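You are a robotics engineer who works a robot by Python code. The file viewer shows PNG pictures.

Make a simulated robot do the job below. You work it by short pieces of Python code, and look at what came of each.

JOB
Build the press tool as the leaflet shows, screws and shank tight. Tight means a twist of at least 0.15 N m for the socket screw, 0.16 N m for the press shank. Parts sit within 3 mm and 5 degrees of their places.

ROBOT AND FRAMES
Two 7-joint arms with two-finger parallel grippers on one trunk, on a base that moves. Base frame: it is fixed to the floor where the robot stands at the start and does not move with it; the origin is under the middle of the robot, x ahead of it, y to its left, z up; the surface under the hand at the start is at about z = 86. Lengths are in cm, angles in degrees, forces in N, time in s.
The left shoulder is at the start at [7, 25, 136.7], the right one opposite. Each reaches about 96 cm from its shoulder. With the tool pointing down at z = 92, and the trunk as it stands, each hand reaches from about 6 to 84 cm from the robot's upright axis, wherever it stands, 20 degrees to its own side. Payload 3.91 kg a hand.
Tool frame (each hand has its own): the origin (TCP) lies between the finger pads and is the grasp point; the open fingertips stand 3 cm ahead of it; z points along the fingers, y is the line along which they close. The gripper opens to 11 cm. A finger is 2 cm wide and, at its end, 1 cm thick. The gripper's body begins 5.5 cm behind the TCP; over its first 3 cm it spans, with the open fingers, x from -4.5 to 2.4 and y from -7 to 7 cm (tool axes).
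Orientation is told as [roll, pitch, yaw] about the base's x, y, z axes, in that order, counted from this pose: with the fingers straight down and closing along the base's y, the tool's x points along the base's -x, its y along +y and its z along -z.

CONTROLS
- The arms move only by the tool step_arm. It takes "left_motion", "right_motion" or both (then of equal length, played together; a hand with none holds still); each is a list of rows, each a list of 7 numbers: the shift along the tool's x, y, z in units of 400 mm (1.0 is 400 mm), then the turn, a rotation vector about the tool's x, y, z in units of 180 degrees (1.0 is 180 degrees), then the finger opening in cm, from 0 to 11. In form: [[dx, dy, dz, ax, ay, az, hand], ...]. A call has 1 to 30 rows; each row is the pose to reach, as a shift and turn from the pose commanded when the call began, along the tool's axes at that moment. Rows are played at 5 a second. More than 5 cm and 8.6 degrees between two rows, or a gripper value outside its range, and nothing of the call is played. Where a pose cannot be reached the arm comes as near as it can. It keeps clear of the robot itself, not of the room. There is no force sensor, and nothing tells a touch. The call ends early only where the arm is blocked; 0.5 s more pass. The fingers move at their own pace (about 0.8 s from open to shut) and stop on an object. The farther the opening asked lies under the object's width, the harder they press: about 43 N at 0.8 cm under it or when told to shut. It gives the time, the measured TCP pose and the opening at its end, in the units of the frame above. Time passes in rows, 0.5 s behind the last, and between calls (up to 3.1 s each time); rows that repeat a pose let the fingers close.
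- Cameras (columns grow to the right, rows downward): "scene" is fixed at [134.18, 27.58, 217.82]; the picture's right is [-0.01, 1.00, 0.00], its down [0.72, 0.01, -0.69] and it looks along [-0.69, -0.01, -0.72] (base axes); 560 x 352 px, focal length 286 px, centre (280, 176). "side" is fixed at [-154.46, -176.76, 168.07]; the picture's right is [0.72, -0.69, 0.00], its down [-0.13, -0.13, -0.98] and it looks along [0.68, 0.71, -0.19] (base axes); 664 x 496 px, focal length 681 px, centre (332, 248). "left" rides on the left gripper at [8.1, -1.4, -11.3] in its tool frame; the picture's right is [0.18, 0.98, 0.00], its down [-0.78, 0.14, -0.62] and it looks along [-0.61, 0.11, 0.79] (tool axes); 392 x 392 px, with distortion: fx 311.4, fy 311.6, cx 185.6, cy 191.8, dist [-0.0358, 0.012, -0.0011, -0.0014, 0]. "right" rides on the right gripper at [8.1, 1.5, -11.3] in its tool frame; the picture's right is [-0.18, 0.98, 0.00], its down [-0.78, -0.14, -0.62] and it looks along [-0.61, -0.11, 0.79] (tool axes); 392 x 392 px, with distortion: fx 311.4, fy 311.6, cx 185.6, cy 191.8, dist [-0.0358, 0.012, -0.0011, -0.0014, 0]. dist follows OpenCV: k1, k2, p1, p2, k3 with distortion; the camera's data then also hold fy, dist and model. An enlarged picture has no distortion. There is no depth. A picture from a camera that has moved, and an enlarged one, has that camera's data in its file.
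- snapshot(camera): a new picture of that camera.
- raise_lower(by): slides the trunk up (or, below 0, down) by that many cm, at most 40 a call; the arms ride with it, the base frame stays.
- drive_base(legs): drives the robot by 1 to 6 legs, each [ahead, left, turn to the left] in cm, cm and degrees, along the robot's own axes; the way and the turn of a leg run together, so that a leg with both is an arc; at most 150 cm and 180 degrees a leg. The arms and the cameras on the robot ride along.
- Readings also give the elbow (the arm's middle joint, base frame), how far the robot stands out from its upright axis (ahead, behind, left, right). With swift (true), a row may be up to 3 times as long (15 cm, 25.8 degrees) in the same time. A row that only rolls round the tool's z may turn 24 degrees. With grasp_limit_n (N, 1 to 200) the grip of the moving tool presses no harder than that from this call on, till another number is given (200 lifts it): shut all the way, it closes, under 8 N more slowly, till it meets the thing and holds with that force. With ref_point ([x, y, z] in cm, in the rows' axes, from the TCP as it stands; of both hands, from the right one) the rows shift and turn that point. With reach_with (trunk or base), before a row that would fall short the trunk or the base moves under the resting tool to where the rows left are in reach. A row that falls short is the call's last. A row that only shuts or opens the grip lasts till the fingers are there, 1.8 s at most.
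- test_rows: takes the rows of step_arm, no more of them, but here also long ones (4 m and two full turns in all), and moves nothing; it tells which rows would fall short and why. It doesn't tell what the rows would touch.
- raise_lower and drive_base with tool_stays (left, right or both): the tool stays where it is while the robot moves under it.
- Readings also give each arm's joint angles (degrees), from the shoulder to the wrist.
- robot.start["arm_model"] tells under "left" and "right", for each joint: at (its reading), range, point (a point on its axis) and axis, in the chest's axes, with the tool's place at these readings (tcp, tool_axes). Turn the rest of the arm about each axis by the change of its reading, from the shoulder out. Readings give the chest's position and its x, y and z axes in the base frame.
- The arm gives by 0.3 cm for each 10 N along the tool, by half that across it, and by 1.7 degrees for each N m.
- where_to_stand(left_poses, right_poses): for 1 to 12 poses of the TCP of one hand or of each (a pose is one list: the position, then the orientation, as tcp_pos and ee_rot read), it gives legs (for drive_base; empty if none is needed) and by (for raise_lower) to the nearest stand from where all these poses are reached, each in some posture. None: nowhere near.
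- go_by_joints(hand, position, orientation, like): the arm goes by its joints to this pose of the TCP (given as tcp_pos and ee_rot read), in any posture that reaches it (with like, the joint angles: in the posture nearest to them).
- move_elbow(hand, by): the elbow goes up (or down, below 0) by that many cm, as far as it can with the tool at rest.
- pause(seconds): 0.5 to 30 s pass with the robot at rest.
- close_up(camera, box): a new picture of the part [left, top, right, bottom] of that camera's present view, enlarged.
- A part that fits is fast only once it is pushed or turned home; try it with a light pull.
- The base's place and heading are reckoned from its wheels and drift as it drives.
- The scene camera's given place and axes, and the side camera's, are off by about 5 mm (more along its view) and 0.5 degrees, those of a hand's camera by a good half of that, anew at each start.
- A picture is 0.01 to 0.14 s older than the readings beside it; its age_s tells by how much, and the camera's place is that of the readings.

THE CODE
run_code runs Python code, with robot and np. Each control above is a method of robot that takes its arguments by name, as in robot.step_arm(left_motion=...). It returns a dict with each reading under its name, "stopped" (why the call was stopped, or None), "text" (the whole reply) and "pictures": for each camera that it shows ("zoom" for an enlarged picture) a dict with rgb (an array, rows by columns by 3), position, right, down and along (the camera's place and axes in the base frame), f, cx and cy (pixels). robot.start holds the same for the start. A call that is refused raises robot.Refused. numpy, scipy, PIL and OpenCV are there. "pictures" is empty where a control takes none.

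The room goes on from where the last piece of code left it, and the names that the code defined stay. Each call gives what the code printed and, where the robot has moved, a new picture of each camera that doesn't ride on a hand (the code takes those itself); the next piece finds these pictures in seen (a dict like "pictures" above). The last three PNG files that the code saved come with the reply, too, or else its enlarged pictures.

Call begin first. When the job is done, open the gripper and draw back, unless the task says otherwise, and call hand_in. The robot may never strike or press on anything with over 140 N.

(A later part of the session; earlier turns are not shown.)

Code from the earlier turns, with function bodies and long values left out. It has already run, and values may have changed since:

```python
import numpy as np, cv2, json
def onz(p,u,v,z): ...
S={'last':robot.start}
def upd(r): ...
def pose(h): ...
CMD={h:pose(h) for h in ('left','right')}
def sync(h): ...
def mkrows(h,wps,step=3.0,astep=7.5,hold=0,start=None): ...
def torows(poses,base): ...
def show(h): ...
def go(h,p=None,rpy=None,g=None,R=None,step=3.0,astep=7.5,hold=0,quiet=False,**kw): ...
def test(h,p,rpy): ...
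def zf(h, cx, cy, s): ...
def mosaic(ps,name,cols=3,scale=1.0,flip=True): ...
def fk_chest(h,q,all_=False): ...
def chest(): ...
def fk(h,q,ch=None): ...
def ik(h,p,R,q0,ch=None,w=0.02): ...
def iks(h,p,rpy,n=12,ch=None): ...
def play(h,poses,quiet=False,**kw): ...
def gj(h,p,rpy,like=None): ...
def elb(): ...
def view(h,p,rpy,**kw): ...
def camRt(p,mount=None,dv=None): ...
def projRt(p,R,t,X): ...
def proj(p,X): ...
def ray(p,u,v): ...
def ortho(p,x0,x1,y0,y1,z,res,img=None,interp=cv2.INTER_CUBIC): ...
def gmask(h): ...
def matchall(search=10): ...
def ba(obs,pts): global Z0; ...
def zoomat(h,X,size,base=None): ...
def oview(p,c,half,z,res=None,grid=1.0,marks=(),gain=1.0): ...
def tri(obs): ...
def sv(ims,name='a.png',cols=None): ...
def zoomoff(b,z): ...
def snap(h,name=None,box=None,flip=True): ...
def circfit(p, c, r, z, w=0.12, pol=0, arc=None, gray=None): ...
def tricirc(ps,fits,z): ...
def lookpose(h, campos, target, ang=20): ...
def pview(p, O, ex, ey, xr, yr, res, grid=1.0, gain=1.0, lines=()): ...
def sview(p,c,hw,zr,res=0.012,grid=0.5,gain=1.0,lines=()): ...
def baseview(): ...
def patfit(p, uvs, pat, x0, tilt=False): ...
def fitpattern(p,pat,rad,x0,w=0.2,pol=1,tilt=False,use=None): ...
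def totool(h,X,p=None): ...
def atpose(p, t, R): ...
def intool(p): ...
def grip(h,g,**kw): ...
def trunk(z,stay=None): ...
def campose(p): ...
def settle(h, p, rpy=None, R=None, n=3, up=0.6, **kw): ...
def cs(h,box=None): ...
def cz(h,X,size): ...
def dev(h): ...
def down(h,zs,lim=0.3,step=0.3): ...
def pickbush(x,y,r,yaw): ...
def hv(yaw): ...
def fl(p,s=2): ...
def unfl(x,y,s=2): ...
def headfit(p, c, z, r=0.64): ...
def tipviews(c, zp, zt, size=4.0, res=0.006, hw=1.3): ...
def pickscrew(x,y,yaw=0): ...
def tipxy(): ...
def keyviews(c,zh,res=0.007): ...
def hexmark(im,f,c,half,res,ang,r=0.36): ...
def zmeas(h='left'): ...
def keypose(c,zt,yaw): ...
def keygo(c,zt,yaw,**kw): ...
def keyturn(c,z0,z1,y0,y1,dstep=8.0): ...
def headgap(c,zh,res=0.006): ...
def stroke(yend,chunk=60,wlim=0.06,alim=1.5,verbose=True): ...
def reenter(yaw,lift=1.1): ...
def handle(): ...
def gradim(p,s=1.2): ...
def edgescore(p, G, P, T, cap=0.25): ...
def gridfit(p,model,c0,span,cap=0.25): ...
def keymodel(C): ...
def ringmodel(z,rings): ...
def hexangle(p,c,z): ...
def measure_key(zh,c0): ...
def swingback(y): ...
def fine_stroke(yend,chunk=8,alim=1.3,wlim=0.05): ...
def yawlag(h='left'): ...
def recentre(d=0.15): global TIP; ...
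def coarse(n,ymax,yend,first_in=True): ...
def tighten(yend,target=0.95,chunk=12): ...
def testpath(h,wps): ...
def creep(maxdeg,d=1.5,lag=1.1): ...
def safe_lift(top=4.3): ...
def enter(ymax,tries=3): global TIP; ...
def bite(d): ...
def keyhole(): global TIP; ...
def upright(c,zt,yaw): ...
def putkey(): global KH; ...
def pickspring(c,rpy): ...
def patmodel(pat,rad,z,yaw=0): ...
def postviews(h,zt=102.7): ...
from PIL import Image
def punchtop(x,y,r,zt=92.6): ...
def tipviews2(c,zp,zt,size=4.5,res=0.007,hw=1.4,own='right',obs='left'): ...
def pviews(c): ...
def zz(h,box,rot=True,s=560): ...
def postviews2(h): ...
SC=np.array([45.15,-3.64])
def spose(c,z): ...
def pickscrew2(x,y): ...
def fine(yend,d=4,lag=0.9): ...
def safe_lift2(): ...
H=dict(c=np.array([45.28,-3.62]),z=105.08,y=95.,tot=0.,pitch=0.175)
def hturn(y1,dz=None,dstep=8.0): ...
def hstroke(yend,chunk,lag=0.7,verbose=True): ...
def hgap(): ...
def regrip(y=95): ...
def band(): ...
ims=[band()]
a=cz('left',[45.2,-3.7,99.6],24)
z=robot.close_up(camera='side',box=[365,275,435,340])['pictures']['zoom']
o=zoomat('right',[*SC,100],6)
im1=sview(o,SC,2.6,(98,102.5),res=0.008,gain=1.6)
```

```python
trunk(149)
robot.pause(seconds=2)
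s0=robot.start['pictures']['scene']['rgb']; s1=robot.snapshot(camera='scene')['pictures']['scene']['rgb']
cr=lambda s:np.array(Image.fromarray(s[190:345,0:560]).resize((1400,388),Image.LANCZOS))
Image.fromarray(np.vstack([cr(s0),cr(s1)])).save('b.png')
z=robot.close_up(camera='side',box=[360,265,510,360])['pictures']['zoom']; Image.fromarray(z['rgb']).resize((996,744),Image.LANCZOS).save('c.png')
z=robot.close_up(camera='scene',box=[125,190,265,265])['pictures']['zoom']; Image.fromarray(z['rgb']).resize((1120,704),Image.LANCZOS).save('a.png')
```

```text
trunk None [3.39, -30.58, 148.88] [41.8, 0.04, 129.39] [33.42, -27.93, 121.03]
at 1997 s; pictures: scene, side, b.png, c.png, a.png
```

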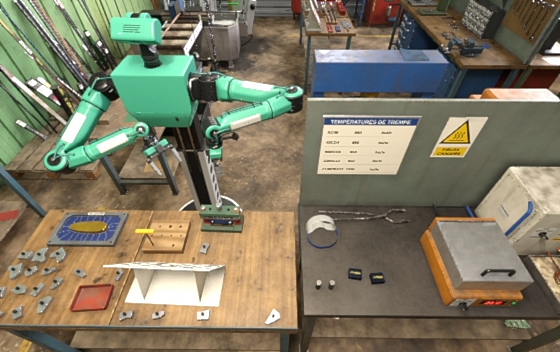

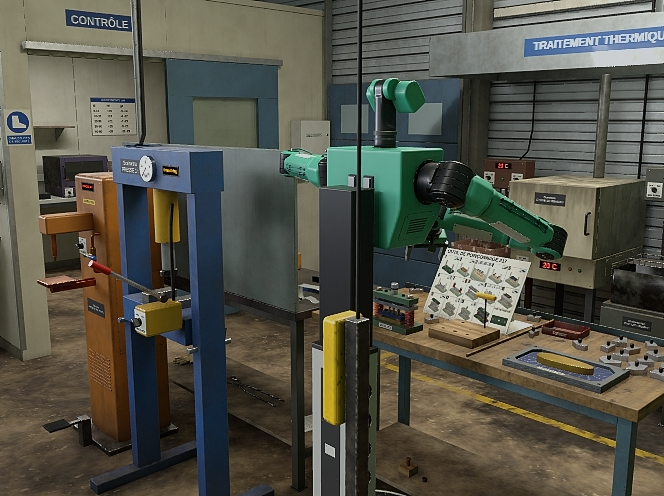

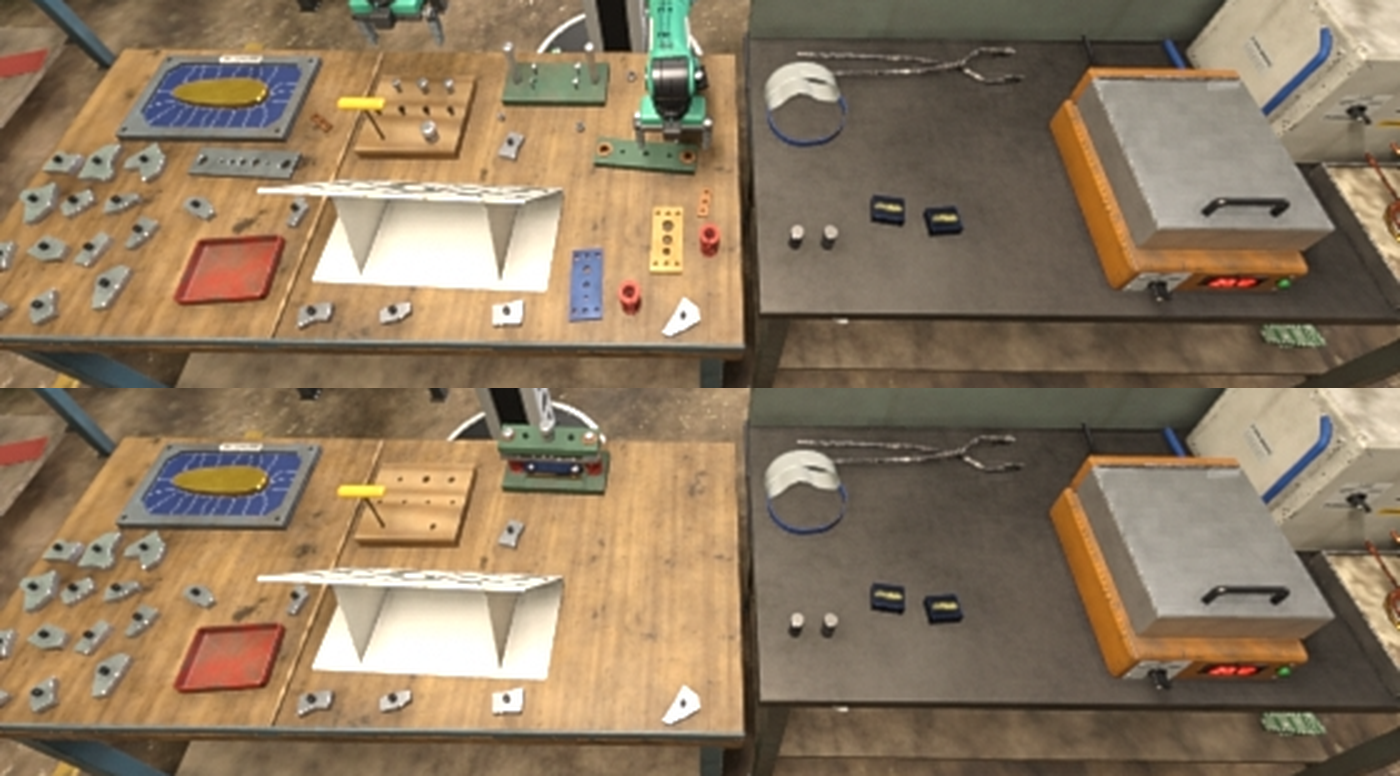

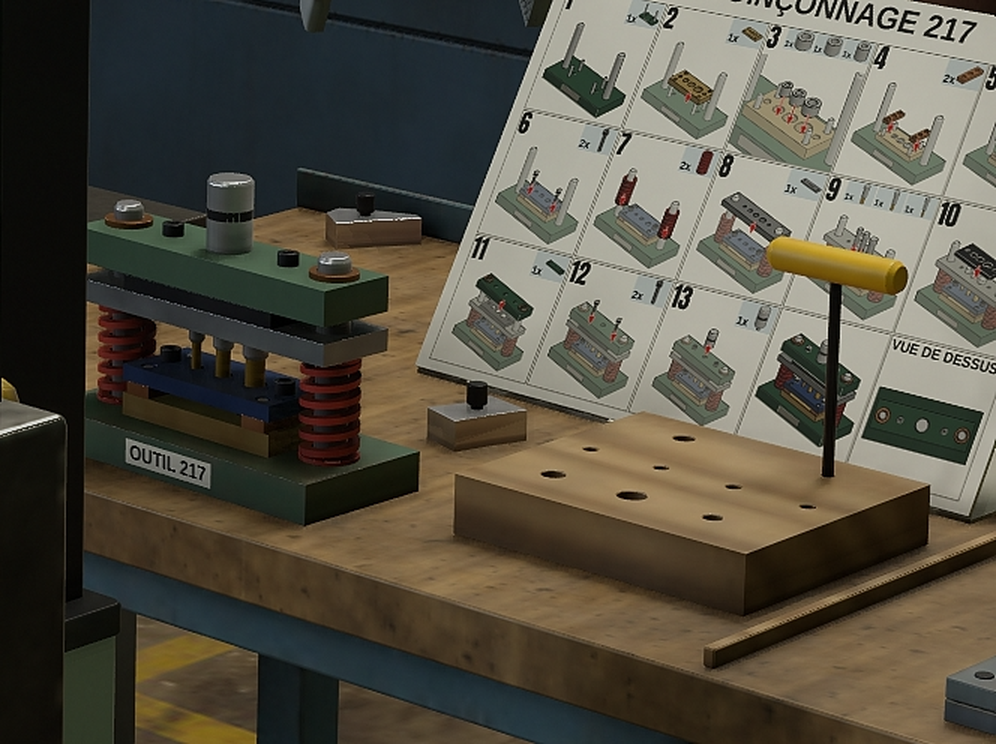

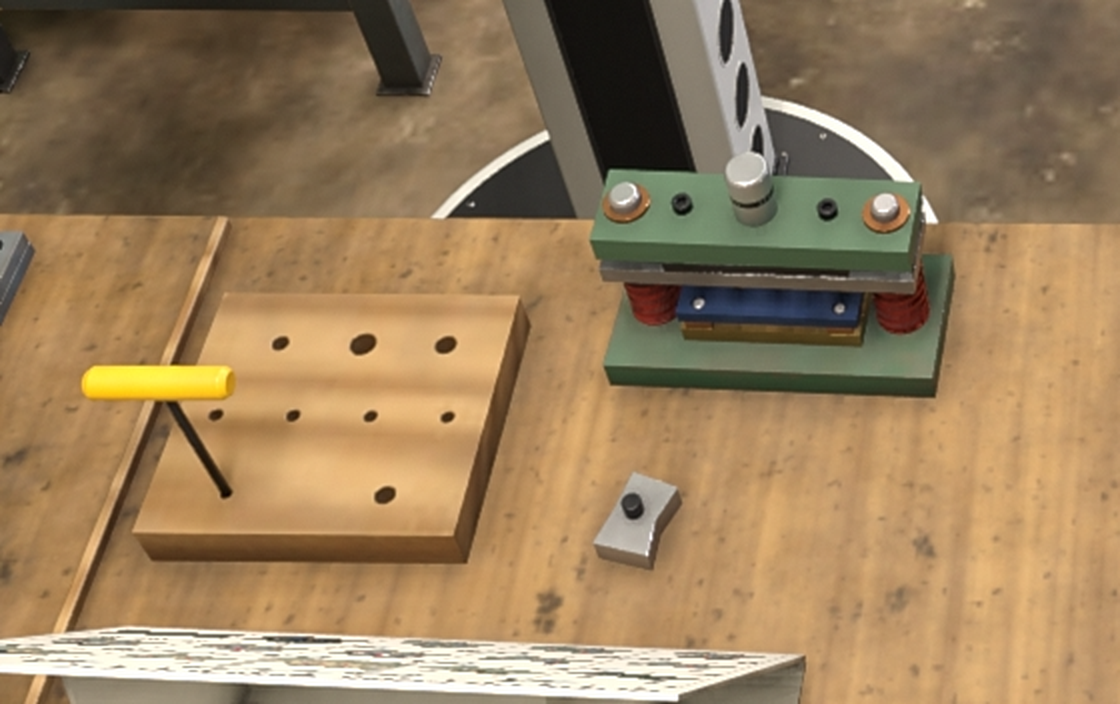

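Request:
hand_in()

```text
Handed in.
```

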